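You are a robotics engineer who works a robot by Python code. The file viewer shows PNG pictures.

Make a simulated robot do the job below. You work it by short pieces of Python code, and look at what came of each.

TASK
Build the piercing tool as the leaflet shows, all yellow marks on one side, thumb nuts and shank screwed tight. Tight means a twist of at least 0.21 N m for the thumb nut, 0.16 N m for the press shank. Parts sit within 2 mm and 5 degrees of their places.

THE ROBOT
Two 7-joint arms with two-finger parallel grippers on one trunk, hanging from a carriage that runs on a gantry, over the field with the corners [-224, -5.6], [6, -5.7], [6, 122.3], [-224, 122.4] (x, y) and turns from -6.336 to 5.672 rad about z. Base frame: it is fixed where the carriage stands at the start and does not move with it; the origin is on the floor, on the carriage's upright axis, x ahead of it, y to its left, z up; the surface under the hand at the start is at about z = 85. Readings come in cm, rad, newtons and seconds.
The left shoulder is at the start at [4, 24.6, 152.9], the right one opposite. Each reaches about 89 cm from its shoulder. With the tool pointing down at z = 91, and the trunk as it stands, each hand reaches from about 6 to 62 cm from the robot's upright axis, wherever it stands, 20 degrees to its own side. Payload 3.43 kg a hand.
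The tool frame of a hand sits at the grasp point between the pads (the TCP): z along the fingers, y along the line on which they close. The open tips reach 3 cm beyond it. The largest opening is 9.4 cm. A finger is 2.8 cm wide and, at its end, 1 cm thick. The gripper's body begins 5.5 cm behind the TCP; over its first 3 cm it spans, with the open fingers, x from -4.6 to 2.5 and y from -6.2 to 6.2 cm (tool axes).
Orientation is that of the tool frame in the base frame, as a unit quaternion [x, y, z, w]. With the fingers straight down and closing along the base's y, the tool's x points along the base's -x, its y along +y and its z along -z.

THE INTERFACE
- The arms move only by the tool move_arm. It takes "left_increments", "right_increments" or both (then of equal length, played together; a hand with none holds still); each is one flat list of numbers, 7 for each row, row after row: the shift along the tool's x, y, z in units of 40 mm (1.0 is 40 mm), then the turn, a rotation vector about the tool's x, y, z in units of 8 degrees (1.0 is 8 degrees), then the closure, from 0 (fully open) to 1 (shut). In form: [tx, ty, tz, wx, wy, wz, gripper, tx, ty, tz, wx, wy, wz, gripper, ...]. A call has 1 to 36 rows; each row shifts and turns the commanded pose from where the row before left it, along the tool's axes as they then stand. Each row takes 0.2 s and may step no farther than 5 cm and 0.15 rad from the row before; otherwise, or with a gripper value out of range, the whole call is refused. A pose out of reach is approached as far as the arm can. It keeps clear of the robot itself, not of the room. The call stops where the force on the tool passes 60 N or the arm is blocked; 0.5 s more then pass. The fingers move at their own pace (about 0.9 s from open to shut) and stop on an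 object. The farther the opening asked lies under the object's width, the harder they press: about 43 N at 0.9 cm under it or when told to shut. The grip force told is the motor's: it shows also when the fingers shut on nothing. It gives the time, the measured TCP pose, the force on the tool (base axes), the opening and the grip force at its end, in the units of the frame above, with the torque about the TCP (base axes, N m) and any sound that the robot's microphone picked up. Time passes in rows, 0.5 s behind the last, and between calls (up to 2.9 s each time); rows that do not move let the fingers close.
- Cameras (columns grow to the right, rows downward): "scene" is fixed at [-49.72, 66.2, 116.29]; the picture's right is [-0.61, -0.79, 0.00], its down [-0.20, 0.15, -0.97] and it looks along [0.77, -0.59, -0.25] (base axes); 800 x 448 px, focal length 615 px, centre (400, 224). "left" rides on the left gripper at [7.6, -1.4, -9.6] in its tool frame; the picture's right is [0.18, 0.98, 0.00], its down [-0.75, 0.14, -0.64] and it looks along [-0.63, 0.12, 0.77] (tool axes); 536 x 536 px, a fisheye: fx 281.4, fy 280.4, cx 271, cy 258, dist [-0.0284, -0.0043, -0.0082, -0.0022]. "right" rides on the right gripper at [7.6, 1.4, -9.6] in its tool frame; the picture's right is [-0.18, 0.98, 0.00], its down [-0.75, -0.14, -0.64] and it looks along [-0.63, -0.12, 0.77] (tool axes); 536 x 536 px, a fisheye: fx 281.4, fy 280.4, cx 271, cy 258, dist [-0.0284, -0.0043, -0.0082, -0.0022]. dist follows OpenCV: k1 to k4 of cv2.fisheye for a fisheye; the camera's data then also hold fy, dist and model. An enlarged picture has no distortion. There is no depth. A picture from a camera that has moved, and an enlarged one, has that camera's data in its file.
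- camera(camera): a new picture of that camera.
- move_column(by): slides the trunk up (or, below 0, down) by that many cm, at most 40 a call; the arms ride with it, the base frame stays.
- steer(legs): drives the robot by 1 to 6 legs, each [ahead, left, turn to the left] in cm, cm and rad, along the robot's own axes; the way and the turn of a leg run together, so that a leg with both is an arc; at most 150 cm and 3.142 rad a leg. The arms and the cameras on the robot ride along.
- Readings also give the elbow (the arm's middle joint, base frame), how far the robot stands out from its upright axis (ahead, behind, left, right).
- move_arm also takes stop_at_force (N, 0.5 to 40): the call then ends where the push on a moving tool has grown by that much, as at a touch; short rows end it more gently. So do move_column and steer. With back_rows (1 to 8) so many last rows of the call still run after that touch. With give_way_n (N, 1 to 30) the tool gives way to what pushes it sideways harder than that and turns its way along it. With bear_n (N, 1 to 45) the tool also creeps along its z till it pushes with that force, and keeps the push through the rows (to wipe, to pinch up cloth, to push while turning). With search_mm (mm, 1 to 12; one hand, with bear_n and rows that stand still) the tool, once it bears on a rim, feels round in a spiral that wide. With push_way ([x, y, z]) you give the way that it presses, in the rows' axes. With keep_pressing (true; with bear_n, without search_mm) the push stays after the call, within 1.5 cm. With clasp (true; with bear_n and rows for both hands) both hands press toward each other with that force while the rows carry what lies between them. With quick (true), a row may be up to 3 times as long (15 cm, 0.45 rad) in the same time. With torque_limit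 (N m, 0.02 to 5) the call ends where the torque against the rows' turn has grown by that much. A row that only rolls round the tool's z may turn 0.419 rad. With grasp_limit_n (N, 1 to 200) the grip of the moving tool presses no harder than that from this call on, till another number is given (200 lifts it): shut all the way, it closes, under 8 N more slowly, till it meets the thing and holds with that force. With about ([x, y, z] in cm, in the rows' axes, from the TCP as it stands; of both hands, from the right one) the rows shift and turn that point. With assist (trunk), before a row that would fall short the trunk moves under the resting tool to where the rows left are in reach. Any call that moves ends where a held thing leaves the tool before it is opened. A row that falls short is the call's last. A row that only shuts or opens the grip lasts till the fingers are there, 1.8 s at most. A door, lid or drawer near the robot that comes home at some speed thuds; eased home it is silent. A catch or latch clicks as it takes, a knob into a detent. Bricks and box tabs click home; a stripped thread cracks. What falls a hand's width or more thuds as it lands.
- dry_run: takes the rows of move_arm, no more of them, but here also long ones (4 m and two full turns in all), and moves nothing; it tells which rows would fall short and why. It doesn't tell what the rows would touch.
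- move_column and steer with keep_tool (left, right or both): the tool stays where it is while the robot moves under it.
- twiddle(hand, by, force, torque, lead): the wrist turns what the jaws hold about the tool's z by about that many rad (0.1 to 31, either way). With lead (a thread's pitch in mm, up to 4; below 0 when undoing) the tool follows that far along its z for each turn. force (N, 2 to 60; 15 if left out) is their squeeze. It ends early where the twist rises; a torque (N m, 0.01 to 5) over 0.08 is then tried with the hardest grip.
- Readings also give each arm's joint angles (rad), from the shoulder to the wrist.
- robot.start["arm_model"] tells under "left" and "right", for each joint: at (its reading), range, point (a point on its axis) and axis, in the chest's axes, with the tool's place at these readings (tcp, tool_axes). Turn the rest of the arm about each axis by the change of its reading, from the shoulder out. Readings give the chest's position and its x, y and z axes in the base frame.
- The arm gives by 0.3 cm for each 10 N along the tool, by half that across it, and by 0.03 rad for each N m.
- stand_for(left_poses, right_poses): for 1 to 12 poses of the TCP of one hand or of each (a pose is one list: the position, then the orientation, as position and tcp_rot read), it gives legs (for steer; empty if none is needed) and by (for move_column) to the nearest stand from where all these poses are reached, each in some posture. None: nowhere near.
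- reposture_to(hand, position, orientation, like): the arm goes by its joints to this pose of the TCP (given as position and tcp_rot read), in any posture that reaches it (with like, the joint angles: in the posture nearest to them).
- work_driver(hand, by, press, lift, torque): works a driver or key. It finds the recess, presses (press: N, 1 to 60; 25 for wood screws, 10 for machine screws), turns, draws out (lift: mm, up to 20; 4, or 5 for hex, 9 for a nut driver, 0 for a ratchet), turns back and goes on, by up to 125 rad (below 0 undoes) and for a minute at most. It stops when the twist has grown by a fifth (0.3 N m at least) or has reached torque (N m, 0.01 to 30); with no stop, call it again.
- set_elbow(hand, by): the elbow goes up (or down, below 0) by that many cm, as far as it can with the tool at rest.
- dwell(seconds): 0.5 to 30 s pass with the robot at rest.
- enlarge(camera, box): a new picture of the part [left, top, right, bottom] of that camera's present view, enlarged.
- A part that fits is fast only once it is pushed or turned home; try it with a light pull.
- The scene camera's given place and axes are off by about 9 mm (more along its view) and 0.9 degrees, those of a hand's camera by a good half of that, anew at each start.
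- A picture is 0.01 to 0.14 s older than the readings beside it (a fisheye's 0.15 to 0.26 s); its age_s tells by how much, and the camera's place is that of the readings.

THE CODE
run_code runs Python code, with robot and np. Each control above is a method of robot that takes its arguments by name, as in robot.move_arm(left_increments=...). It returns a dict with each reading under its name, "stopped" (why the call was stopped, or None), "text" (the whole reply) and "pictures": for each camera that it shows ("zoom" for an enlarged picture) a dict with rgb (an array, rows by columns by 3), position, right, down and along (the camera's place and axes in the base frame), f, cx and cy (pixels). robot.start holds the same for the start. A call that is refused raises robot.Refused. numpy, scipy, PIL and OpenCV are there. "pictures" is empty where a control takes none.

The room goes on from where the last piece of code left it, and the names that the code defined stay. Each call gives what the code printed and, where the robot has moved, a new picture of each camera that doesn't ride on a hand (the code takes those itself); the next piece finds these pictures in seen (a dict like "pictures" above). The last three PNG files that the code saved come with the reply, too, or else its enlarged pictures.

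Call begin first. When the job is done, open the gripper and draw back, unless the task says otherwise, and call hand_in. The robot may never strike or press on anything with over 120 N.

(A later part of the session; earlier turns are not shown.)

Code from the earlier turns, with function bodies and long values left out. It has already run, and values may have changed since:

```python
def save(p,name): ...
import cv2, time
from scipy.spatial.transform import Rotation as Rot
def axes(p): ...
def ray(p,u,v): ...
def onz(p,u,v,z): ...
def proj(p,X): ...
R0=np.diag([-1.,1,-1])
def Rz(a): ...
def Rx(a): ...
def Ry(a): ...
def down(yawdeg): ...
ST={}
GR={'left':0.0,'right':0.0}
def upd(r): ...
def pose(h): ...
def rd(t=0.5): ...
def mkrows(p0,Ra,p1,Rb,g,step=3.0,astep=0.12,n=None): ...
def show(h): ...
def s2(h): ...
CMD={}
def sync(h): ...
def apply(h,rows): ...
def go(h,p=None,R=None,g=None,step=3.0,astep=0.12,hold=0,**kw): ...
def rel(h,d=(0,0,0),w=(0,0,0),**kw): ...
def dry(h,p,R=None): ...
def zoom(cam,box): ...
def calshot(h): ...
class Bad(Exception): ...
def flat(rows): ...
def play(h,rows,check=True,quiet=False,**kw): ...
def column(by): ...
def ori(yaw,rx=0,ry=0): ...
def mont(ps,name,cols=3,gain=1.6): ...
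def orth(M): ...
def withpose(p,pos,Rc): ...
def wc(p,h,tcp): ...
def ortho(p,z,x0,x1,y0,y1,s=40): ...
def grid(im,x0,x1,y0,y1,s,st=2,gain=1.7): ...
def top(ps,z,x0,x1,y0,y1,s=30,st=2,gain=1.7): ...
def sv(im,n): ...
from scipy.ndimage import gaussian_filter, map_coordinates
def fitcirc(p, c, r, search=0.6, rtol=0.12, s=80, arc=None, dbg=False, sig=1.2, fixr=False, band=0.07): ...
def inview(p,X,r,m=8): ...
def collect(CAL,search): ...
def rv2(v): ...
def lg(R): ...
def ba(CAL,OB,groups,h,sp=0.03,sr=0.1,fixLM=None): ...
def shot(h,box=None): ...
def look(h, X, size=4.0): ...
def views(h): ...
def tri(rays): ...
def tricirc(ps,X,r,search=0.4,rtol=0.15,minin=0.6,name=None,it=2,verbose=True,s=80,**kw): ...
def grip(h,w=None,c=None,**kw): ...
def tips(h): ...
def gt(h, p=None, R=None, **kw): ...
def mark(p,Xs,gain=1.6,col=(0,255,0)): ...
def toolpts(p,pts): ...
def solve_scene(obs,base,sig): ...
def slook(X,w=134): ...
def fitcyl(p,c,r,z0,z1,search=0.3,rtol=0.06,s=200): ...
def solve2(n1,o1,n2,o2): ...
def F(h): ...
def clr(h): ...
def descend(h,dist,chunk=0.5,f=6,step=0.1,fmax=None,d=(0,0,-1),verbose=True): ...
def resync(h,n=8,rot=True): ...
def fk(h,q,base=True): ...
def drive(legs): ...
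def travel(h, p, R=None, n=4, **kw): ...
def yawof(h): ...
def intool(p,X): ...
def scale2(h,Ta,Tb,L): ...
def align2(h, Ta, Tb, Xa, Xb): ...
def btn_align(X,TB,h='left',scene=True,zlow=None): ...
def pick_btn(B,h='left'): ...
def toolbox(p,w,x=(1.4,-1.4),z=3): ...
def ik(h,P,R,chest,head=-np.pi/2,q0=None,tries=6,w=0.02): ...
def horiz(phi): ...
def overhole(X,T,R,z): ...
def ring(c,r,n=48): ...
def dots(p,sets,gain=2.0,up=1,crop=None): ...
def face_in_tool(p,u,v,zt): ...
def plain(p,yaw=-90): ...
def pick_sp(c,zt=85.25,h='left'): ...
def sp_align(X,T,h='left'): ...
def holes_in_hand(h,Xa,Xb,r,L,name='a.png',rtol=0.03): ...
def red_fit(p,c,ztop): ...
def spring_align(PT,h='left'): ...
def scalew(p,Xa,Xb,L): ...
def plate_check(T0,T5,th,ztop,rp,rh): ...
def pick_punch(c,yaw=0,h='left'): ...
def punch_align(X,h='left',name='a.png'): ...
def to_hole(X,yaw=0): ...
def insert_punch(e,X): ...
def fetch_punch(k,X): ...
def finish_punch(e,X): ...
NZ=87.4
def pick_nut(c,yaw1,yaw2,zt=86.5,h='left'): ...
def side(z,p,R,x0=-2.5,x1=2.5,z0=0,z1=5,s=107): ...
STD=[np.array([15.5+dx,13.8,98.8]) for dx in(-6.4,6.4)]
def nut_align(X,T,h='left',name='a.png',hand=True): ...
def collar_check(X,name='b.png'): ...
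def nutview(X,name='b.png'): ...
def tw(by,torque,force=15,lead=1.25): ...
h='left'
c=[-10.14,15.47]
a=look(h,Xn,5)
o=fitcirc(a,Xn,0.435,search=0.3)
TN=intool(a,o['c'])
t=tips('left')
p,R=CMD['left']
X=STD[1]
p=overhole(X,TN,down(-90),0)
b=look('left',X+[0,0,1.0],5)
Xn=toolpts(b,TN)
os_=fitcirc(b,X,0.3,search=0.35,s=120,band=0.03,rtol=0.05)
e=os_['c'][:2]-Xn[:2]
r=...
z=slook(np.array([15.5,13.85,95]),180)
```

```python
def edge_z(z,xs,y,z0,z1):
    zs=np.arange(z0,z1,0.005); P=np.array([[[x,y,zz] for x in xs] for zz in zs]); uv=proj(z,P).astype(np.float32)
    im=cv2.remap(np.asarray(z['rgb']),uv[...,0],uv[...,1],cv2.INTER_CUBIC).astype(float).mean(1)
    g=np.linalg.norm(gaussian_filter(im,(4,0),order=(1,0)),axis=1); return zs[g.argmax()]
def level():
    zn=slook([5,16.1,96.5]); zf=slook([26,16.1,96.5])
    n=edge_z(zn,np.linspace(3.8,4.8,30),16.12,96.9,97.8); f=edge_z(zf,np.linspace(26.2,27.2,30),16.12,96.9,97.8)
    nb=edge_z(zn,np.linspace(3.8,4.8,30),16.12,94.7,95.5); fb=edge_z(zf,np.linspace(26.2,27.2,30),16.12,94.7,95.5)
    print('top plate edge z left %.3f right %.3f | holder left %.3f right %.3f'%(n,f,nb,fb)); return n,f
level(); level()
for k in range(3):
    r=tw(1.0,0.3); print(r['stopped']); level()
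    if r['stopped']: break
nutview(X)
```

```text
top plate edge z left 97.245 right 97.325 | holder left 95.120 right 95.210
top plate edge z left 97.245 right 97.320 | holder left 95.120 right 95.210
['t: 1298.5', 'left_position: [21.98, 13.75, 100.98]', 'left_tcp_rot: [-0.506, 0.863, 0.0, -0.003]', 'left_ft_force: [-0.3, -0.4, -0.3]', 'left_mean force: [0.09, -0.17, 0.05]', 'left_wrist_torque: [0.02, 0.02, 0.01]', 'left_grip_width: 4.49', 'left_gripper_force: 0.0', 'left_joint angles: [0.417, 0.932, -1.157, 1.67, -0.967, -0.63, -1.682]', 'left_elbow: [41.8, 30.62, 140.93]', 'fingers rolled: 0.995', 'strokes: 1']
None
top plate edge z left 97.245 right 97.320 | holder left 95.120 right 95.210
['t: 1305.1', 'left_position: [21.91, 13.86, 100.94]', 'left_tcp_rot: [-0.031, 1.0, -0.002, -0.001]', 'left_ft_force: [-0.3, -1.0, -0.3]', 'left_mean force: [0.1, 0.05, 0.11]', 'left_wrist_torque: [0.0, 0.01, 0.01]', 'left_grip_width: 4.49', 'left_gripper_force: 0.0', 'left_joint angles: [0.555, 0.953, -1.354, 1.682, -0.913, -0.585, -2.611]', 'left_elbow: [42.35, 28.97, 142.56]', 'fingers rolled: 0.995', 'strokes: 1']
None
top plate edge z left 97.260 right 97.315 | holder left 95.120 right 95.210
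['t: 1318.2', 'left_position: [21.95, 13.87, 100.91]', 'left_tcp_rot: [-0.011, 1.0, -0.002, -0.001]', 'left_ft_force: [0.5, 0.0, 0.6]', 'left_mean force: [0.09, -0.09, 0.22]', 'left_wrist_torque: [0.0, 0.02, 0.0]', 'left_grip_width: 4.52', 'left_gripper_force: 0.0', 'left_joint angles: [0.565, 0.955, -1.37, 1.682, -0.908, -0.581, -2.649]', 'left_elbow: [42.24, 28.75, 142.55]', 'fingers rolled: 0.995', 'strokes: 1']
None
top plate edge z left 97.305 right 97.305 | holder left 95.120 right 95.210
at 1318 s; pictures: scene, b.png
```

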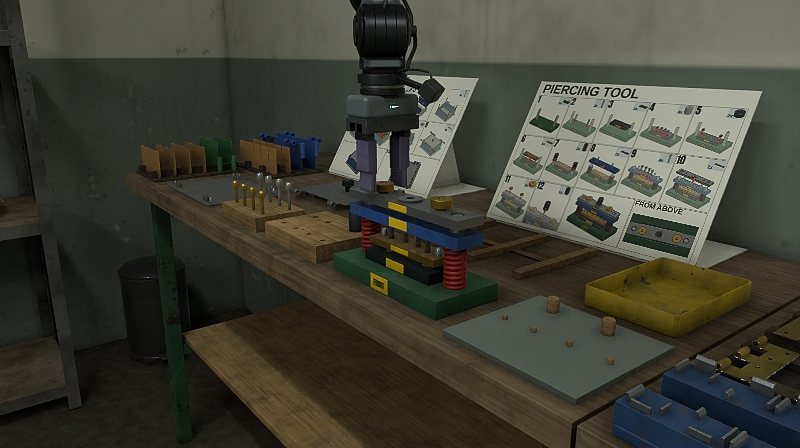

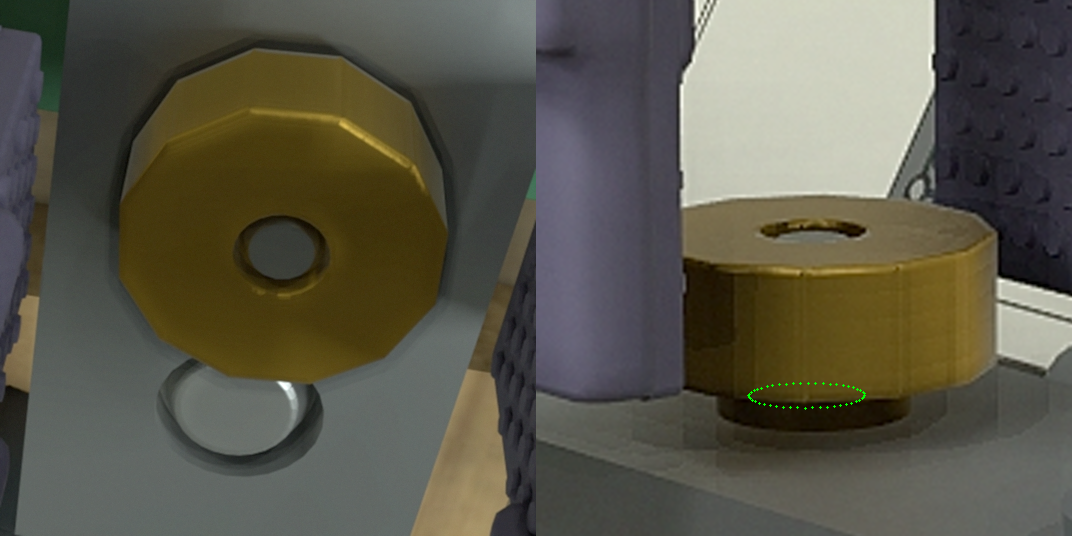

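```python
def roll(h,deg,step=0.2):
    n=int(np.ceil(abs(np.radians(deg))/step)); return play(h,[[0,0,0,0,0,-deg/n/8,GR[h]]]*n)
def over_nut(X,zt=97.95,ztop=98.85,rr=0.435):
    h='left'; t=tips(h); gt(h,(t[0],t[1],102.5),step=1.5,stop_at_force=5)
    y=yawof(h); travel(h,(X[0],X[1],102),down(y),n=5); resync(h,5); gt(h,(X[0],X[1],100),down(y)); rd()
    c=np.array([X[0],X[1],ztop]); b=look(h,c,4.5); o=fitcirc(b,c,1.46,search=0.35,rtol=0.025,s=60); o2=fitcirc(b,c,0.3,search=0.35,rtol=0.05,s=120,band=0.03); print(o,o2)
    sv(dots(b,[ring(o['c'],o['r']),ring(o2['c'],0.3)],1.4),'a.png'); show(h); return o,o2
rel('left',(0,0,4),step=1,stop_at_force=5); roll('left',175); show('left')
o,o2=over_nut(STD[0])
```

```text
left p [ 21.8   13.77 105.03] ypr [176.564   0.236   0.222] F [0.4, 0.4, 0.0] T [0.0, -0.01, 0.0] w 4.52 gf 0.1 j [0.264, 0.925, -0.862, 1.782, -1.18, -0.719, 0.382]
resync [-0.026  0.014  0.072] [-0.235 -0.217  0.164] 5
{'c': array([ 9.044, 13.842, 98.85 ]), 'r': np.float64(1.4689996211964795), 'inl': np.float64(0.6805555555555556), 'score': np.float64(0.8210391746431003)} {'c': array([ 9.114, 13.847, 98.85 ]), 'r': np.float64(0.3004692854626615), 'inl': np.float64(1.0), 'score': np.float64(1.318706617897786)}
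left p [  9.11  13.78 103.03] ypr [175.873  -0.233  -0.106] F [0.3, 0.2, 0.6] T [-0.01, 0.01, -0.02] w 4.52 gf 0.0 j [0.471, 0.653, -1.155, 1.688, -1.225, -0.827, 0.632]
at 1329 s; pictures: scene, a.png
```

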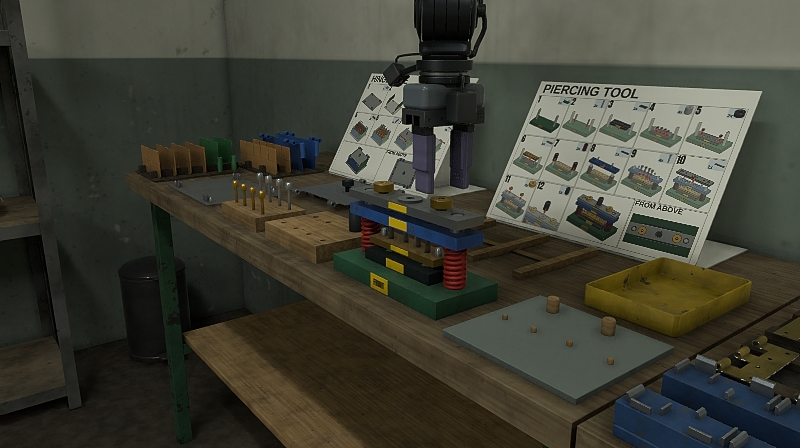

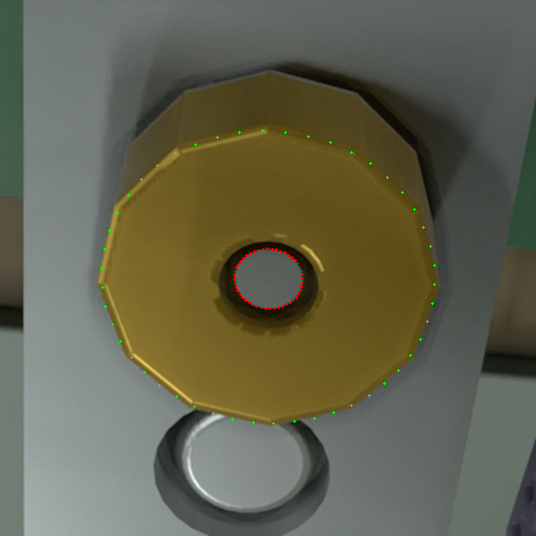

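```python
gt('left',(9.08,13.845,99.3)); r=descend('left',1.35,chunk=1.4,step=0.2,f=4)
grip('left',0,grasp_limit_n=200); rd(); show('left')
def tz(n=3):
    v=[]
    for i in range(n): rd(0.5); v.append(ST['left_wrist_torque'][2])
    return float(np.mean(v))
def turn(deg,rowdeg=2.0,**kw):
    n=int(np.ceil(abs(deg)/rowdeg)); rows=[[0,0,0.125*deg/360/n/4,0,0,deg/n/8,GR['left']]]*n+[[0]*6+[GR['left']]]*2
    return play('left',rows,quiet=True,**kw)
print('base',tz())
tot=0
for k in range(10):
    r=turn(12,torque_limit=0.1); tot+=12; t_=tz(2); print(tot,'Tz %.3f'%t_,F('left'),ST['left_grip_width'],ST['left_joint angles'][6],r['stopped'])
    if r['stopped'] or abs(t_)>0.1: break
level()
```

```text
tips [ 9.08  13.845 97.95 ] meas [ 9.028 13.806 97.93 ] F [ 0.3 -0.1 -0.3] T [-0.02, 0.01, 0.03] 
left p [  9.04  13.81 100.93] ypr [175.873  -0.233  -0.106] F [0.4, 0.4, 0.3] T [0.01, 0.0, 0.01] w 2.84 gf 43.3 j [0.457, 0.641, -1.176, 1.63, -1.141, -0.826, 0.553]
base -0.006666666666666665
12 Tz 0.020 [-0.6  0.3 -0.5] 2.84 0.375 None
24 Tz -0.005 [1.1 2.7 0.2] 2.84 0.187 None
36 Tz 0.035 [-0.3  1.4 -0.1] 2.84 0.0 None
48 Tz 0.030 [ 1.4  2.3 -0.1] 2.84 -0.188 None
60 Tz 0.035 [2.  1.7 0.3] 2.84 -0.377 None
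72 Tz 0.030 [1.  2.9 1.2] 2.84 -0.553 None
84 Tz 0.055 [ 1.5  1.8 -0.3] 2.84 -0.744 None
96 Tz 0.040 [ 1.1  2.4 -0.3] 2.84 -0.935 None
108 Tz 0.070 [2.7 2.3 0.5] 2.84 -1.124 None
120 Tz 0.035 [ 3.8  1.8 -0.1] 2.84 -1.312 None
top plate edge z left 97.260 right 97.340 | holder left 95.140 right 95.215
at 1362 s; pictures: scene, 2161_zoom.png, 2162_zoom.png
```

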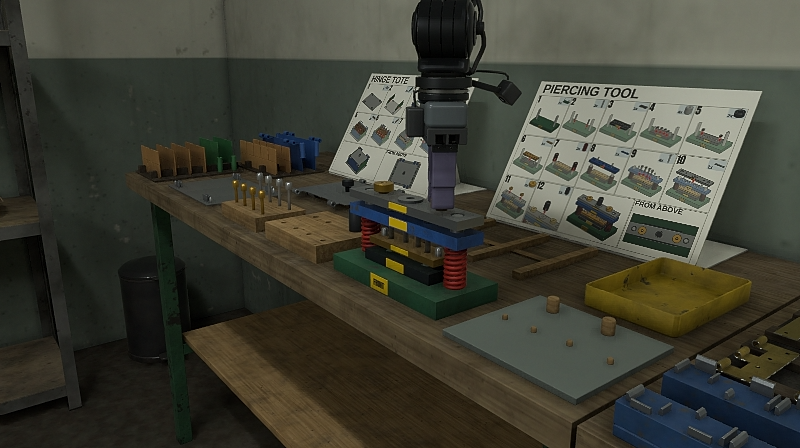

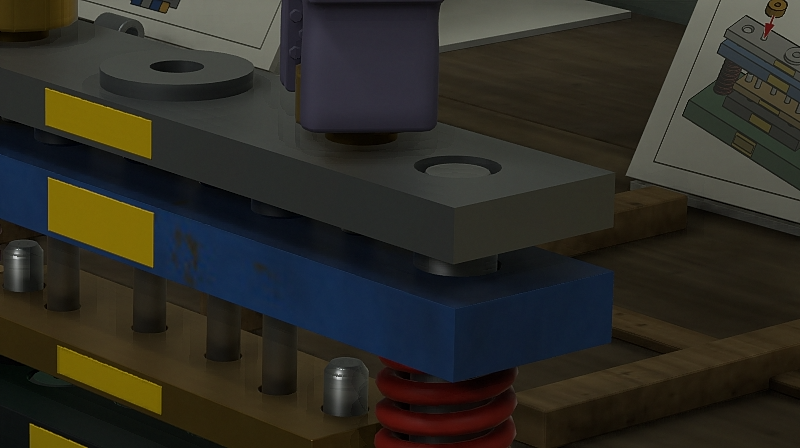

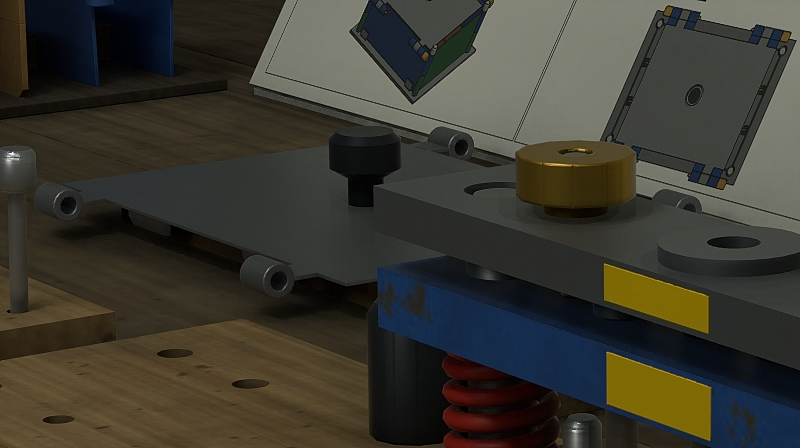

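```python
for k in range(8):
    r=turn(10,torque_limit=0.1); tot+=10; t_=tz(3); print(tot,'Tz %.3f'%t_,F('left'),ST['left_grip_width'],ST['left_joint angles'][6],r['stopped'])
    if r['stopped'] or abs(t_)>0.15: break
level(); nutview(STD[0])
```

```text
130 Tz 0.020 [ 4.3  1.3 -0.5] 2.84 -1.464 None
140 Tz 0.060 [3.  1.8 0. ] 2.84 -1.625 None
150 Tz 0.040 [ 3.8  2.2 -0.2] 2.84 -1.78 None
160 Tz 0.050 [ 3.4  0.8 -0.7] 2.84 -1.934 None
170 Tz 0.037 [ 3.7  0.9 -0.1] 2.84 -2.093 None
180 Tz 0.073 [3.3 1.4 0.1] 2.83 -2.25 None
190 Tz 0.063 [4.1 0.4 0.2] 2.83 -2.402 None
200 Tz -0.037 [-0.1 -0.1  0.4] 2.83 -2.457 stopped in row 3 (left hand): the torque grew by the amount asked; the commanded pose is now the measured one
top plate edge z left 97.235 right 97.345 | holder left 95.140 right 95.205
at 1390 s; pictures: scene, b.png
```

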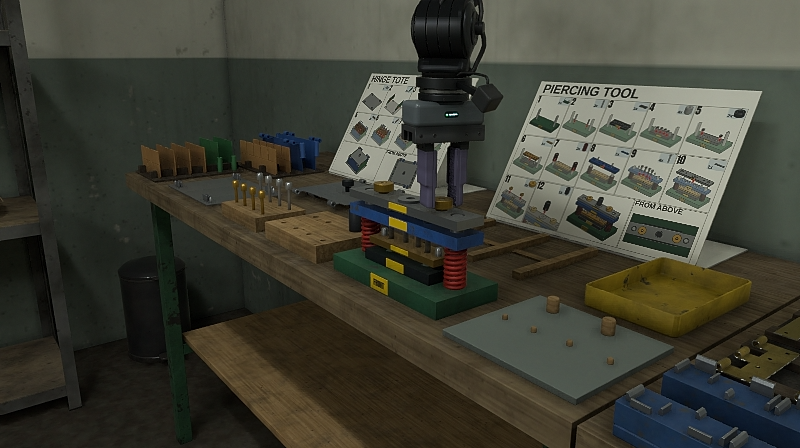

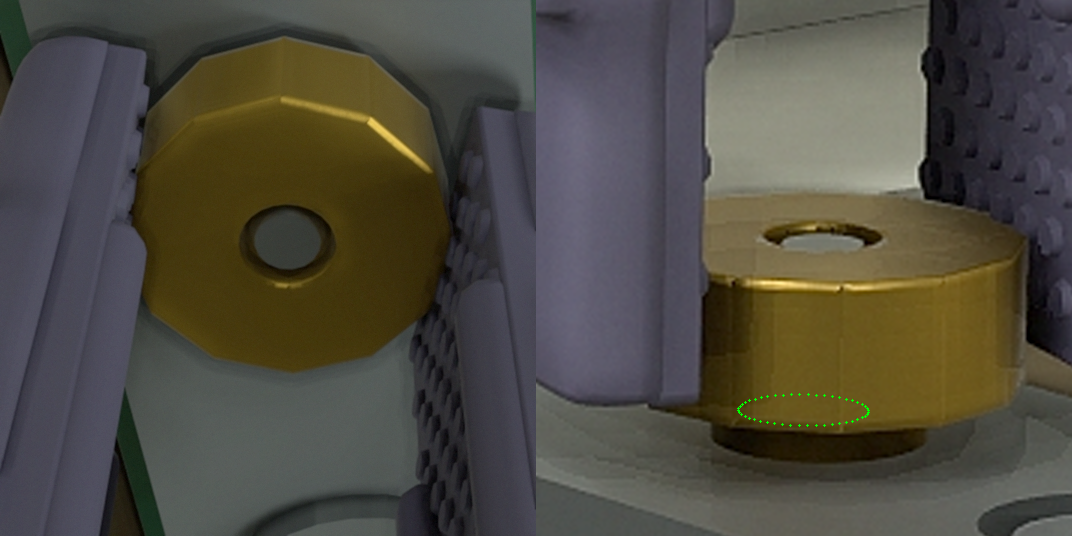

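```python
show('left')
```

```text
left p [  9.2   13.87 100.84] ypr [-17.362  -0.226   0.035] F [-0.1, -0.1, 0.4] T [-0.03, -0.01, -0.02] w 2.83 gf 43.1 j [1.0, 0.602, -1.965, 1.672, -0.874, -0.532, -2.457]
at 1390 s; pictures: none, as the robot has not moved
```

```python
print([ (j['range']) for j in robot.start['arm_model']['left']['joints']] if 'joints' in robot.start['arm_model']['left'] else robot.start['arm_model']['left'])
print(tz(3)); show('left'); print(tips('left'))
```

```text
{'at': [-0.51697, 0.15987, -0.22689, 2.31832, 0.11345, -1.78111, 0.16493], 'range': [[-1.15192, 2.96706], [-0.40143, 2.56563], [-2.56563, 2.56563], [0.03491, 2.51327], [-1.46608, 1.46608], [-2.00713, 2.00713], [-3.00197, 3.00197]], 'point': [[4.0, 17.32, 0.0], [4.0, 24.62, 0.0], [-0.96, 26.24, -8.72], [-9.94, 29.32, -30.68], [17.31, 21.54, -27.86], [24.85, 20.28, -26.23], [24.85, 20.28, -31.73]], 'axis': [[0.0, -1.0, 0.0], [0.8693, 0.0, -0.4942], [0.4879, -0.1592, 0.8583], [-0.2723, -0.9619, -0.0237], [-0.206, 0.0343, 0.9779], [-0.1641, -0.9865, 0.0], [-0.0001, 0.0, 1.0]], 'slides': [False, False, False, False, False, False, False], 'tcp': [24.85, 20.28, -45.23], 'tool_axes': [[-1.0, -0.0002, -0.0001], [-0.0002, 1.0, 0.0], [0.0001, 0.0, -1.0]]}
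-0.023333333333333334
left p [  9.2   13.87 100.84] ypr [-17.362  -0.226   0.035] F [0.2, -0.6, 0.3] T [-0.01, 0.01, -0.02] w 2.83 gf 43.0 j [1.0, 0.602, -1.965, 1.672, -0.874, -0.532, -2.457]
[ 9.218 13.867 97.84 ]
at 1391 s; pictures: scene
```

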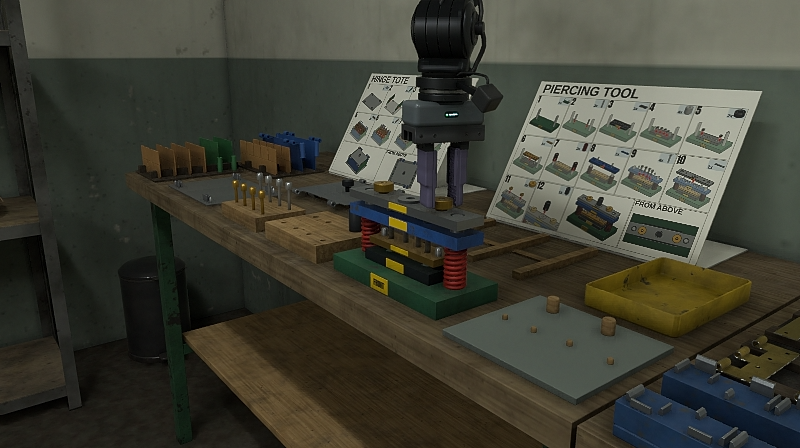

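```python
for i in range(5):
    r=turn(2,rowdeg=1,torque_limit=0.25); 
    print(i, 'yaw',round(yawof('left'),2), 'meas', round(Rot.from_matrix(pose('left')[1]@R0.T).as_euler('ZYX',degrees=True)[0],2),'Tz',ST['left_wrist_torque'],round(tz(2),3),F('left'),r['stopped'])
    if r['stopped']: break
show('left')
```

```text
0 yaw -19.49 meas -19.11 Tz [-0.03, 0.0, 0.1] 0.025 [ 0.5  0.  -0.3] None
1 yaw -21.49 meas -21.09 Tz [-0.01, 0.06, 0.07] 0.025 [1.  0.3 0.2] None
2 yaw -23.49 meas -23.07 Tz [0.04, 0.01, 0.09] 0.025 [-0.5 -0.9  0.2] None
3 yaw -25.49 meas -25.07 Tz [0.02, -0.02, 0.04] 0.025 [-1.3 -0.8  0.1] None
4 yaw -27.49 meas -26.93 Tz [-0.04, -0.03, 0.09] 0.055 [ 1.2 -1.8  0.7] None
left p [  9.19  13.86 100.84] ypr [-27.072  -0.473  -0.004] F [1.2, -1.8, 0.7] T [-0.06, 0.0, 0.05] w 2.83 gf 42.4 j [1.026, 0.588, -2.005, 1.676, -0.857, -0.522, -2.606]
at 1403 s; pictures: scene
```

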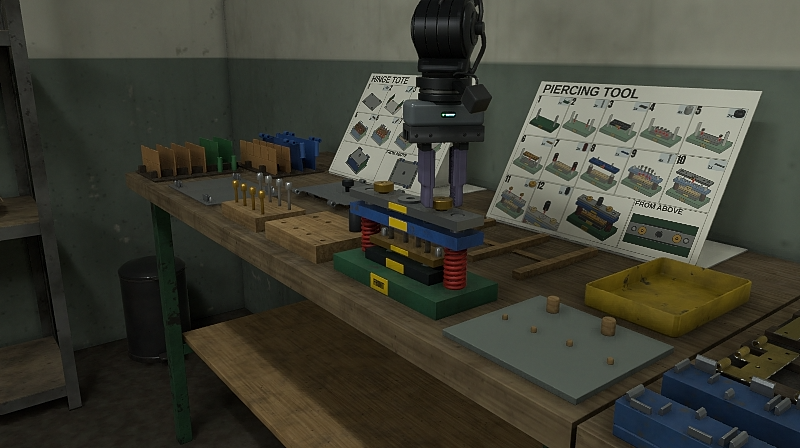

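```python
grip('left',4.5); roll('left',150); rd(); show('left'); print(tips('left'), tz(2))
grip('left',c=1.0); rd(); show('left'); print(tz(2))
for i in range(6):
    r=turn(6,rowdeg=1.5,torque_limit=0.2); 
    print(i, 'yaw',round(yawof('left'),2), 'meas', round(Rot.from_matrix(pose('left')[1]@R0.T).as_euler('ZYX',degrees=True)[0],2),'T',ST['left_wrist_torque'],round(tz(2),3),F('left'),ST['left_grip_width'],r['stopped'])
    if r['stopped']: break
level()
```

```text
left p [  9.    13.8  100.93] ypr [122.613   0.237  -0.522] F [0.3, 0.2, 0.0] T [0.03, 0.03, -0.02] w 4.52 gf 0.1 j [0.597, 0.656, -1.379, 1.635, -1.087, -0.75, -0.283]
[ 9.218 13.867 97.837] 0.015
left p [  8.99  13.78 100.93] ypr [122.358   0.09   -0.311] F [0.0, -0.3, 0.3] T [-0.01, 0.03, 0.02] w 2.85 gf 42.5 j [0.597, 0.656, -1.379, 1.635, -1.087, -0.75, -0.284]
0.015
0 yaw 116.51 meas 116.91 T [-0.04, -0.01, 0.06] 0.055 [ 0.1 -0.5  0.1] 2.85 None
1 yaw 110.51 meas 110.68 T [0.01, -0.02, 0.12] 0.085 [ 0.2 -0.4 -0.6] 2.85 None
2 yaw 104.51 meas 104.95 T [-0.01, -0.01, 0.1] 0.07 [ 0.1  0.  -0.1] 2.85 None
3 yaw 98.51 meas 99.08 T [0.01, -0.01, 0.09] 0.095 [-0.8  0.6  0.9] 2.85 None
4 yaw 92.51 meas 92.75 T [0.02, -0.03, 0.06] 0.06 [0.2 0.3 0.1] 2.85 None
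5 yaw 86.51 meas 87.0 T [0.0, 0.0, 0.22] 0.09 [-0.2 -0.3 -0.6] 2.85 None
top plate edge z left 97.220 right 97.350 | holder left 95.130 right 95.215
at 1430 s; pictures: scene, 2268_zoom.png, 2269_zoom.png
```

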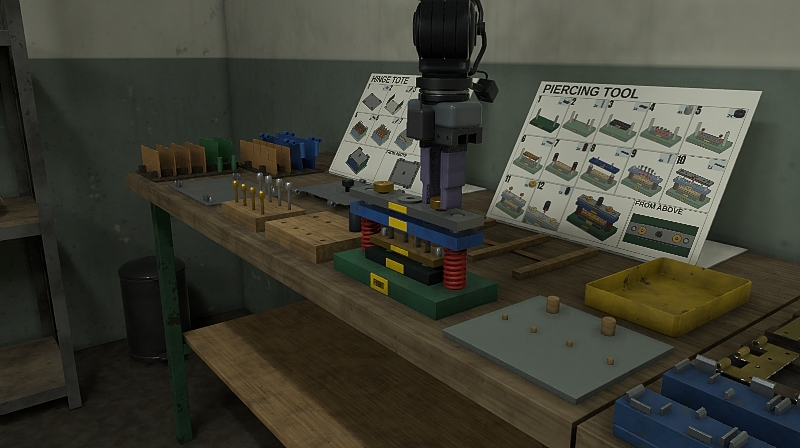

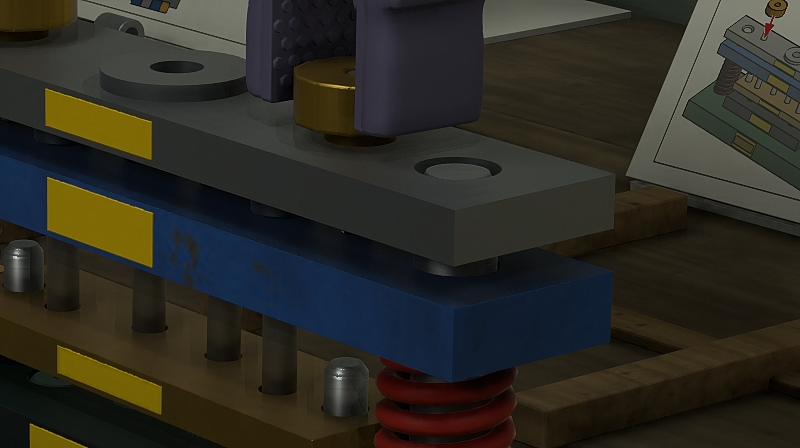

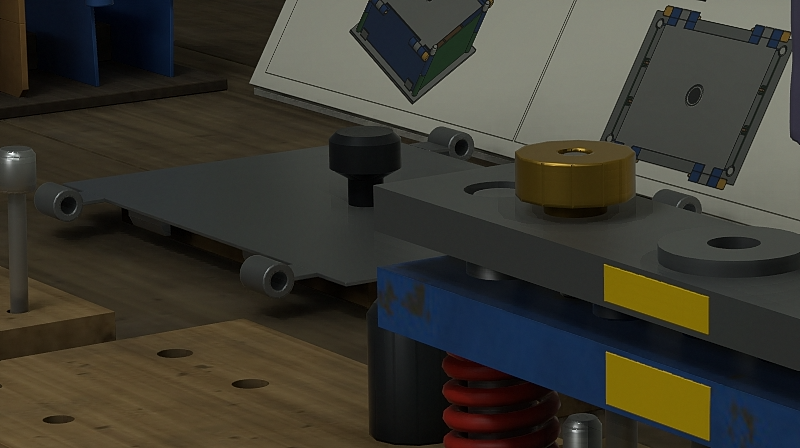

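```python
def turn0(deg,rowdeg=2.0,pitch=0.125,**kw):
    n=int(np.ceil(abs(deg)/rowdeg)); rows=[[0,0,pitch*deg/360/n/4,0,0,deg/n/8,GR['left']]]*n
    return play('left',rows,quiet=True,**kw)
def myaw(): return round(Rot.from_matrix(pose('left')[1]@R0.T).as_euler('ZYX',degrees=True)[0],2)
for i in range(5):
    r=turn0(6,rowdeg=1.5,torque_limit=0.25); 
    print(i, 'yaw',round(yawof('left'),2), 'meas', myaw(),'T',ST['left_wrist_torque'],F('left'),ST['left_grip_width'],r['stopped'])
    if r['stopped']: print(r['text']); break
print(tz(1),tz(1),tz(1))
```

```text
0 yaw 80.51 meas 81.49 T [0.03, -0.01, 0.22] [ 0.6  0.3 -0.6] 2.85 None
1 yaw 74.51 meas 75.05 T [-0.02, 0.0, 0.27] [0.1 0.3 0.1] 2.85 None
2 yaw 68.51 meas 68.97 T [0.01, -0.07, 0.27] [-3.   2.1  1. ] 2.85 None
3 yaw 62.51 meas 63.34 T [-0.02, 0.01, 0.31] [-1.2  0.8  1.2] 2.85 None
4 yaw 56.51 meas 57.23 T [-0.04, 0.01, 0.3] [-0.4 -0.4 -0.1] 2.85 None
0.16 0.14 0.07
at 1437 s; pictures: scene
```

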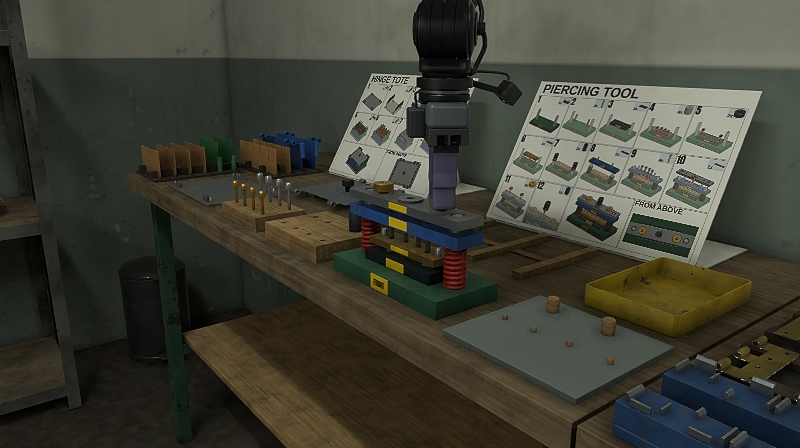

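```python
grip('left',4.5); level()
h='left'; t=tips(h); gt(h,(t[0],t[1],102.5),step=1.5,stop_at_force=5); roll(h,60); show(h)
o,o2=over_nut(STD[1])
```

```text
top plate edge z left 97.765 right 97.355 | holder left 95.130 right 95.215
left p [  9.1   13.77 105.66] ypr [116.814   0.33   -0.338] F [-0.1, -0.1, 0.0] T [0.0, -0.06, -0.04] w 4.53 gf 0.0 j [0.707, 0.696, -1.429, 1.78, -1.223, -0.717, -0.185]
resync [-0.07  -0.12   0.102] [0.165 0.02  0.119] 5
{'c': array([21.8  , 13.832, 98.85 ]), 'r': np.float64(1.4216545909733092), 'inl': np.float64(0.6944444444444444), 'score': np.float64(1.1085481615560993)} {'c': array([21.847, 13.776, 98.85 ]), 'r': np.float64(0.29979291694330573), 'inl': np.float64(1.0), 'score': np.float64(1.7223711967816824)}
left p [ 22.    13.77 103.16] ypr [116.658   0.083   0.353] F [0.5, -0.6, 0.3] T [-0.01, -0.01, -0.03] w 4.53 gf 0.0 j [0.63, 0.991, -1.417, 1.747, -0.944, -0.565, -0.569]
at 1447 s; pictures: scene, a.png
```

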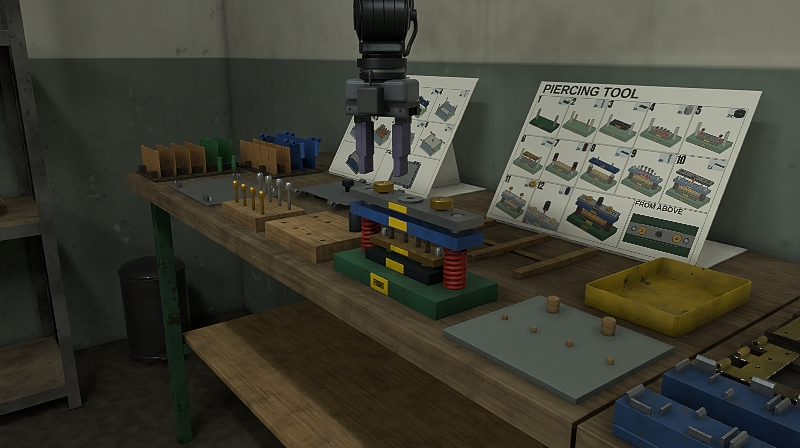

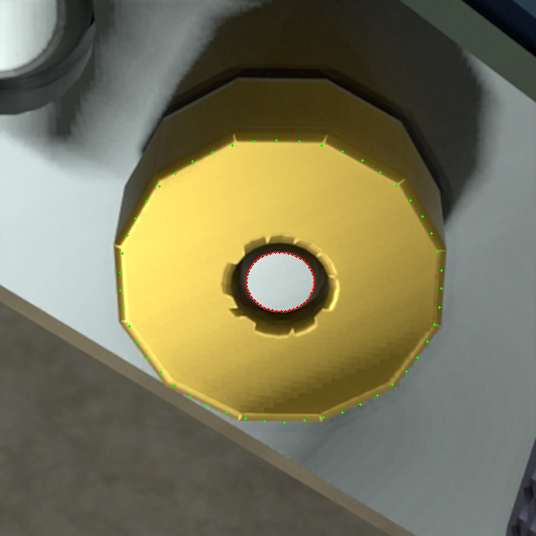

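```python
level()
b=look('left',np.array([21.85,13.8,98.85]),4.5)
def polyang(p,c,r0=1.25,r1=1.6,n=12):
    # angle of a flat normal of the 12-gon top outline (deg, mod 30)
    img=np.asarray(p['rgb']).astype(np.float32); g=cv2.GaussianBlur(img,(0,0),1.0)
    th=np.radians(np.arange(0,360,1.0)); rs=np.arange(r0,r1,0.004)
    P=np.stack([c[0]+rs[None]*np.cos(th)[:,None],c[1]+rs[None]*np.sin(th)[:,None],np.full((len(th),len(rs)),c[2])],-1)
    uv=proj(p,P).astype(np.float32); S=cv2.remap(g,uv[...,0],uv[...,1],cv2.INTER_LINEAR)
    G=np.linalg.norm(np.gradient(S,axis=1),axis=2); G=np.minimum(G,np.percentile(G,97))
    best=[]
    for a in np.arange(0,30,1.0):
        d=(np.degrees(th)-a+15)%30-15
        for af in np.arange(r0+0.05,r1-0.08,0.01):
            rr=af/np.cos(np.radians(d)); idx=np.clip(((rr-r0)/0.004).astype(int),0,len(rs)-1)
            best.append((G[np.arange(len(th)),idx].mean(),a,af))
    best.sort(reverse=True); return best[:4]
o=fitcirc(b,np.array([21.85,13.8,98.85]),1.46,search=0.35,rtol=0.025,s=60); print(o, polyang(b,o['c']))
print('closing axis angle',np.degrees(np.arctan2(*pose('left')[1][[1,0],1]))%30)
```

```text
top plate edge z left 97.210 right 97.355 | holder left 95.130 right 95.215
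{'c': array([21.798, 13.831, 98.85 ]), 'r': np.float64(1.4227342511876773), 'inl': np.float64(0.6666666666666666), 'score': np.float64(1.1209882713301385)} [(np.float32(7.7849746), np.float64(6.0), np.float64(1.4100000000000001)), (np.float32(7.7705717), np.float64(5.0), np.float64(1.4100000000000001)), (np.float32(7.768895), np.float64(7.0), np.float64(1.4100000000000001)), (np.float32(7.631841), np.float64(6.0), np.float64(1.4000000000000001))]
closing axis angle 26.65710749652905
at 1447 s; pictures: 2308_zoom.png, 2309_zoom.png, 2310_zoom.png
```

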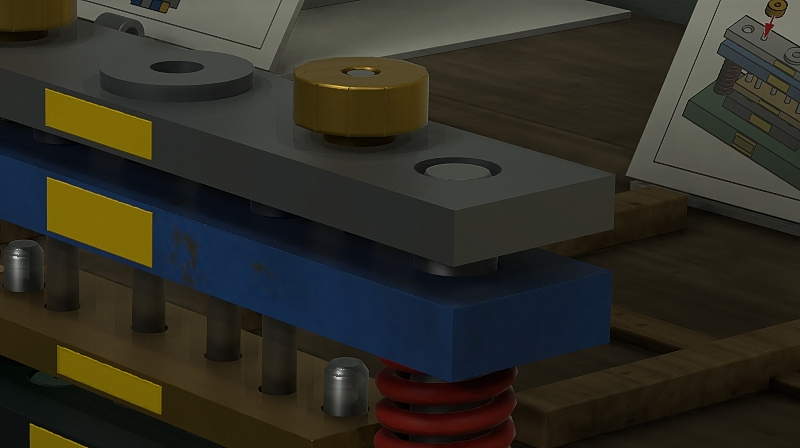

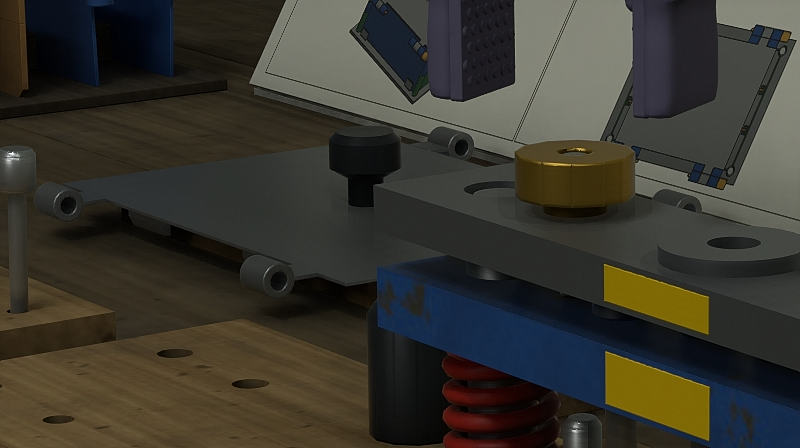

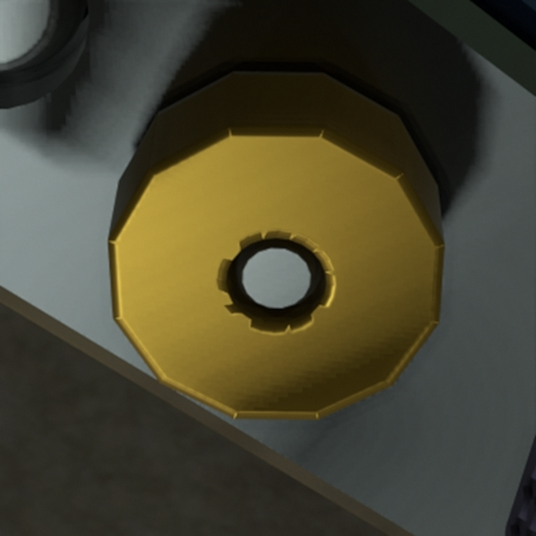

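```python
h='left'
gt(h,(21.87,13.8,100),down(156)); rd(); show(h)
gt(h,(21.87,13.8,97.85),step=0.5,stop_at_force=4); rd(); show(h)
grip(h,c=1.0); rd(); show(h)
for i in range(12):
    r=turn0(10,rowdeg=2,torque_limit=0.22); 
    print(i, 'yaw',round(yawof('left'),2), 'meas', myaw(),'T',ST['left_wrist_torque'],F('left'),ST['left_grip_width'],r['stopped'])
    if r['stopped'] or ST['left_wrist_torque'][2]>0.25: break
level()
```

```text
left p [ 21.96  13.91 103.1 ] ypr [155.986  -0.041   0.36 ] F [-0.4, -0.1, -0.3] T [0.0, -0.02, 0.02] w 4.53 gf 0.1 j [0.567, 0.986, -1.33, 1.749, -0.972, -0.592, 0.098]
left p [ 21.88  13.72 100.82] ypr [155.986  -0.041   0.36 ] F [0.7, 0.1, 0.9] T [-0.01, 0.01, 0.0] w 4.53 gf 0.1 j [0.546, 0.953, -1.344, 1.679, -0.913, -0.586, 0.042]
left p [ 21.88  13.71 100.82] ypr [156.099  -0.041   0.36 ] F [-0.1, -0.3, -0.7] T [0.03, -0.02, 0.0] w 2.81 gf 42.9 j [0.546, 0.953, -1.344, 1.679, -0.913, -0.586, 0.044]
0 yaw 146.0 meas 146.54 T [-0.03, 0.0, 0.21] [ 0.4  0.8 -0.1] 2.81 None
1 yaw 136.0 meas 136.46 T [-0.04, 0.04, 0.21] [0.4 0.2 0. ] 2.81 None
2 yaw 126.0 meas 126.77 T [-0.02, 0.03, 0.19] [-0.7  0.  -1.6] 2.81 None
3 yaw 116.0 meas 116.5 T [-0.01, 0.0, 0.21] [-0.2 -0.8 -0.2] 2.81 None
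4 yaw 106.0 meas 106.35 T [-0.05, -0.05, 0.22] [-1.4  0.4  0.5] 2.8 None
5 yaw 96.0 meas 96.65 T [0.02, -0.03, 0.24] [1.  0.3 0.3] 2.8 None
6 yaw 86.0 meas 86.51 T [0.01, 0.03, 0.3] [ 0.3 -0.1  0.5] 2.8 None
top plate edge z left 97.215 right 97.355 | holder left 95.135 right 95.215
at 1462 s; pictures: scene, 2333_zoom.png, 2334_zoom.png
```

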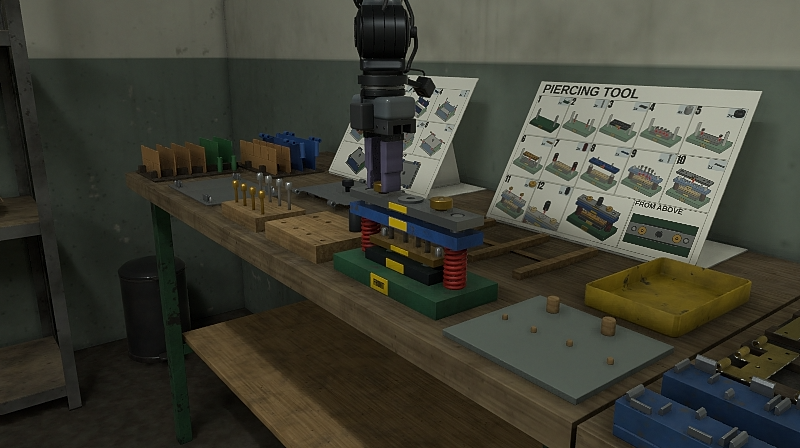

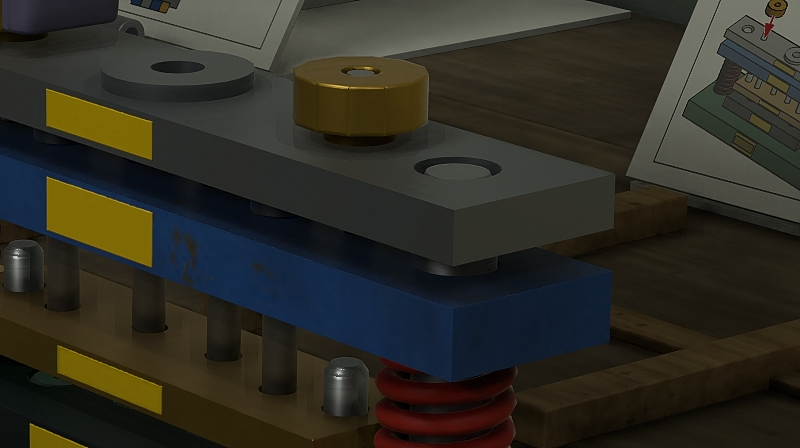

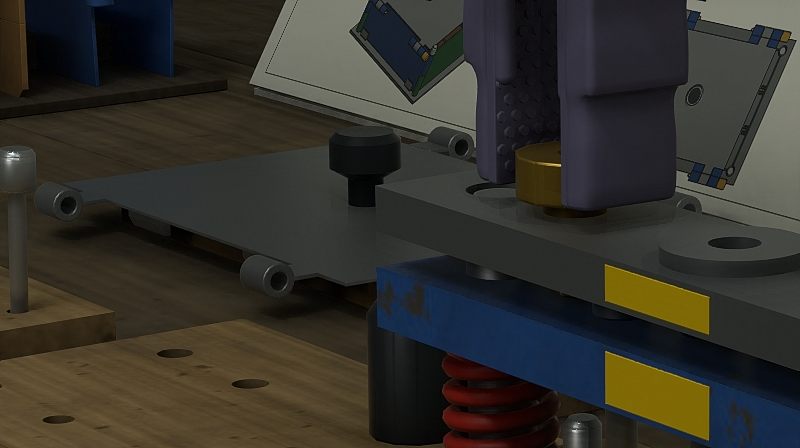

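```python
for i in range(6):
    r=turn0(6,rowdeg=1.5,torque_limit=0.36); 
    print(i, 'yaw',round(yawof('left'),2), 'meas', myaw(),'T',ST['left_wrist_torque'],F('left'),ST['left_grip_width'],r['stopped'],[l for l in r['text'].split('\n') if 'sound' in l or 'hear' in l])
    if r['stopped'] or ST['left_wrist_torque'][2]>0.34: break
print(tz(1),tz(1),tz(1)); level(); print(r['text'])
```

```text
0 yaw 80.0 meas 80.51 T [0.02, 0.0, 0.27] [0.  0.4 0.5] 2.8 None []
1 yaw 74.0 meas 74.73 T [0.0, -0.01, 0.26] [0.2 0.  0.2] 2.8 None []
2 yaw 68.0 meas 68.65 T [0.0, 0.01, 0.3] [ 0.8 -0.1 -0.5] 2.8 None []
3 yaw 62.0 meas 62.67 T [0.01, 0.02, 0.32] [ 0.1 -0.1  0.4] 2.8 None []
4 yaw 56.0 meas 56.56 T [0.02, 0.03, 0.31] [-0.3  1.   1.2] 2.8 None []
5 yaw 50.0 meas 50.77 T [0.02, -0.01, 0.33] [ 0.3 -0.3  0.9] 2.8 None []
0.14 0.12 0.08
top plate edge z left 97.220 right 97.345 | holder left 95.135 right 95.215
t: 1467.9
left_position: [21.9, 13.68, 100.8]
left_tcp_rot: [-0.429, 0.904, 0.001, -0.001]
left_ft_force: [0.3, -0.3, 0.9]
left_wrist_torque: [0.02, -0.01, 0.33]
left_grip_width: 2.8
left_gripper_force: 42.6
left_joint angles: [0.792, 0.951, -1.686, 1.688, -0.82, -0.499, -1.681]
left_elbow: [41.65, 25.67, 145.04]
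right_position: [-32.11, -0.07, 129.96]
right_tcp_rot: [0.653, 0.655, -0.267, 0.27]
right_ft_force: [0.0, 0.0, -0.2]
right_wrist_torque: [-0.01, -0.03, 0.0]
right_grip_width: 9.41
right_gripper_force: 0.1
right_joint angles: [1.531, 1.059, -1.944, 2.307, -0.791, -0.974, 2.461]
right_elbow: [-61.24, 23.26, 158.9]
left joints allow a turn about the tool's z of: [1.571, -6.283]
trunk travel left (down, up): [-76.3, 1.8]
robot x, y, heading: [-8.21, 45.86, -1.581]
stands out: [49.3, 9.4, 57.7, 60.0]
chest position: [-8.18, 45.75, 160.88]
chest axes: [[-0.0115, -0.9999, 0.0], [0.9999, -0.0115, 0.0], [0.0, 0.0, 1.0]]
at 1469 s; pictures: scene, 2351_zoom.png, 2352_zoom.png
```

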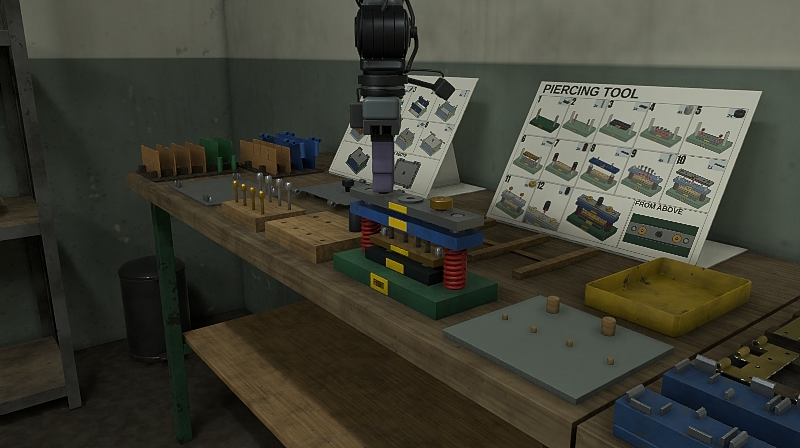

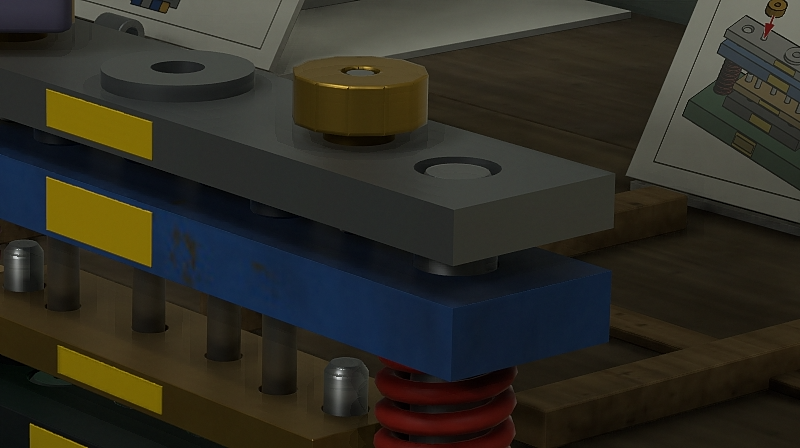

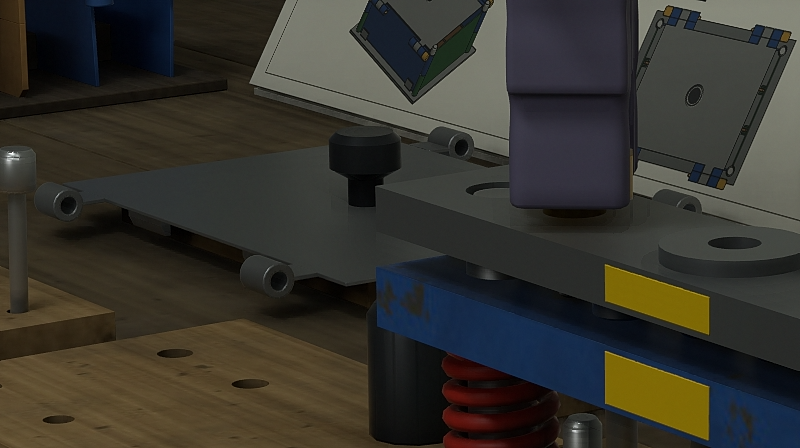

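```python
h='left'
grip(h,4.5); t=tips(h); gt(h,(t[0],t[1],102.5),step=1.5,stop_at_force=5); roll(h,70)
o,o2=over_nut(STD[0])
b=look('left',np.array([9.1,13.8,98.8]),4.5); pa=polyang(b,o['c']); print(pa)
ca=np.degrees(np.arctan2(*pose('left')[1][[1,0],1]))%30; print('closing axis',ca,'yaw',yawof(h))
```

```text
resync [ 0.016  0.1   -0.068] [-0.275  0.027 -0.101] 5
{'c': array([ 9.124, 13.874, 98.85 ]), 'r': np.float64(1.4233422470516832), 'inl': np.float64(0.5277777777777778), 'score': np.float64(0.8566829675749094)} {'c': array([ 9.176, 13.848, 98.85 ]), 'r': np.float64(0.30174395998289644), 'inl': np.float64(0.8611111111111112), 'score': np.float64(0.9246889705294186)}
left p [  8.97  13.65 103.03] ypr [119.9     0.172   0.297] F [0.4, -0.5, -0.3] T [0.0, 0.0, -0.04] w 4.5 gf 0.2 j [0.716, 0.686, -1.501, 1.717, -1.103, -0.698, -0.204]
[(np.float32(4.194728), np.float64(24.0), np.float64(1.4200000000000002)), (np.float32(4.185775), np.float64(25.0), np.float64(1.4200000000000002)), (np.float32(4.153066), np.float64(23.0), np.float64(1.4200000000000002)), (np.float32(4.0952296), np.float64(26.0), np.float64(1.4200000000000002))]
closing axis 29.898906800895134 yaw 119.99999999999976
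at 1479 s; pictures: scene, a.png
```

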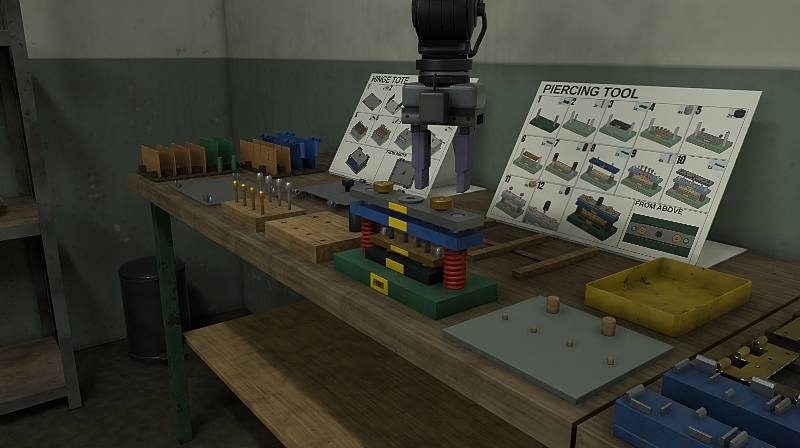

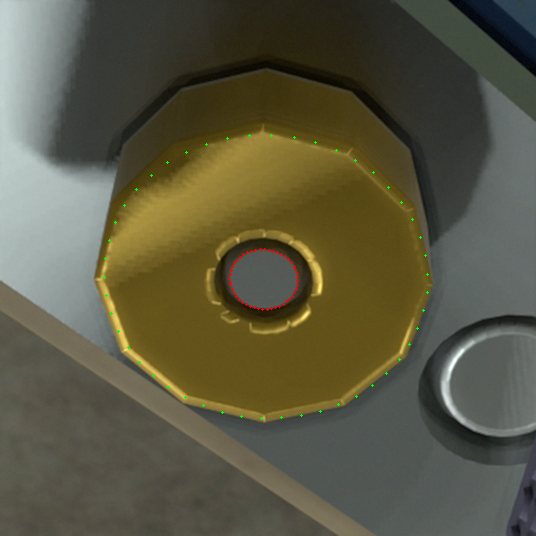

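```python
h='left'
gt(h,(9.13,13.84,100),down(114.5)); rd()
gt(h,(9.13,13.84,97.85),step=0.5,stop_at_force=4); rd(); show(h)
grip(h,c=1.0); rd(); show(h)
for i in range(3):
    r=turn0(4,rowdeg=1.4,torque_limit=0.42); 
    print(i, 'yaw',round(yawof('left'),2), 'meas', myaw(),'T',ST['left_wrist_torque'],F('left'),ST['left_grip_width'],r['stopped'])
    if r['stopped'] or ST['left_wrist_torque'][2]>0.37: break
```

```text
left p [  9.09  13.76 101.  ] ypr [114.653   0.096  -0.062] F [0.5, 0.7, 0.2] T [-0.02, 0.0, -0.01] w 4.5 gf 0.0 j [0.721, 0.663, -1.557, 1.648, -1.025, -0.679, -0.346]
left p [  9.09  13.75 101.  ] ypr [114.653   0.096  -0.062] F [0.1, 0.0, 0.0] T [0.02, 0.0, 0.02] w 2.91 gf 43.3 j [0.721, 0.663, -1.557, 1.648, -1.025, -0.679, -0.346]
0 yaw 110.5 meas 111.19 T [0.07, 0.01, 0.39] [ 1.3 -0.9 -0.2] 2.91 None
at 1485 s; pictures: scene
```

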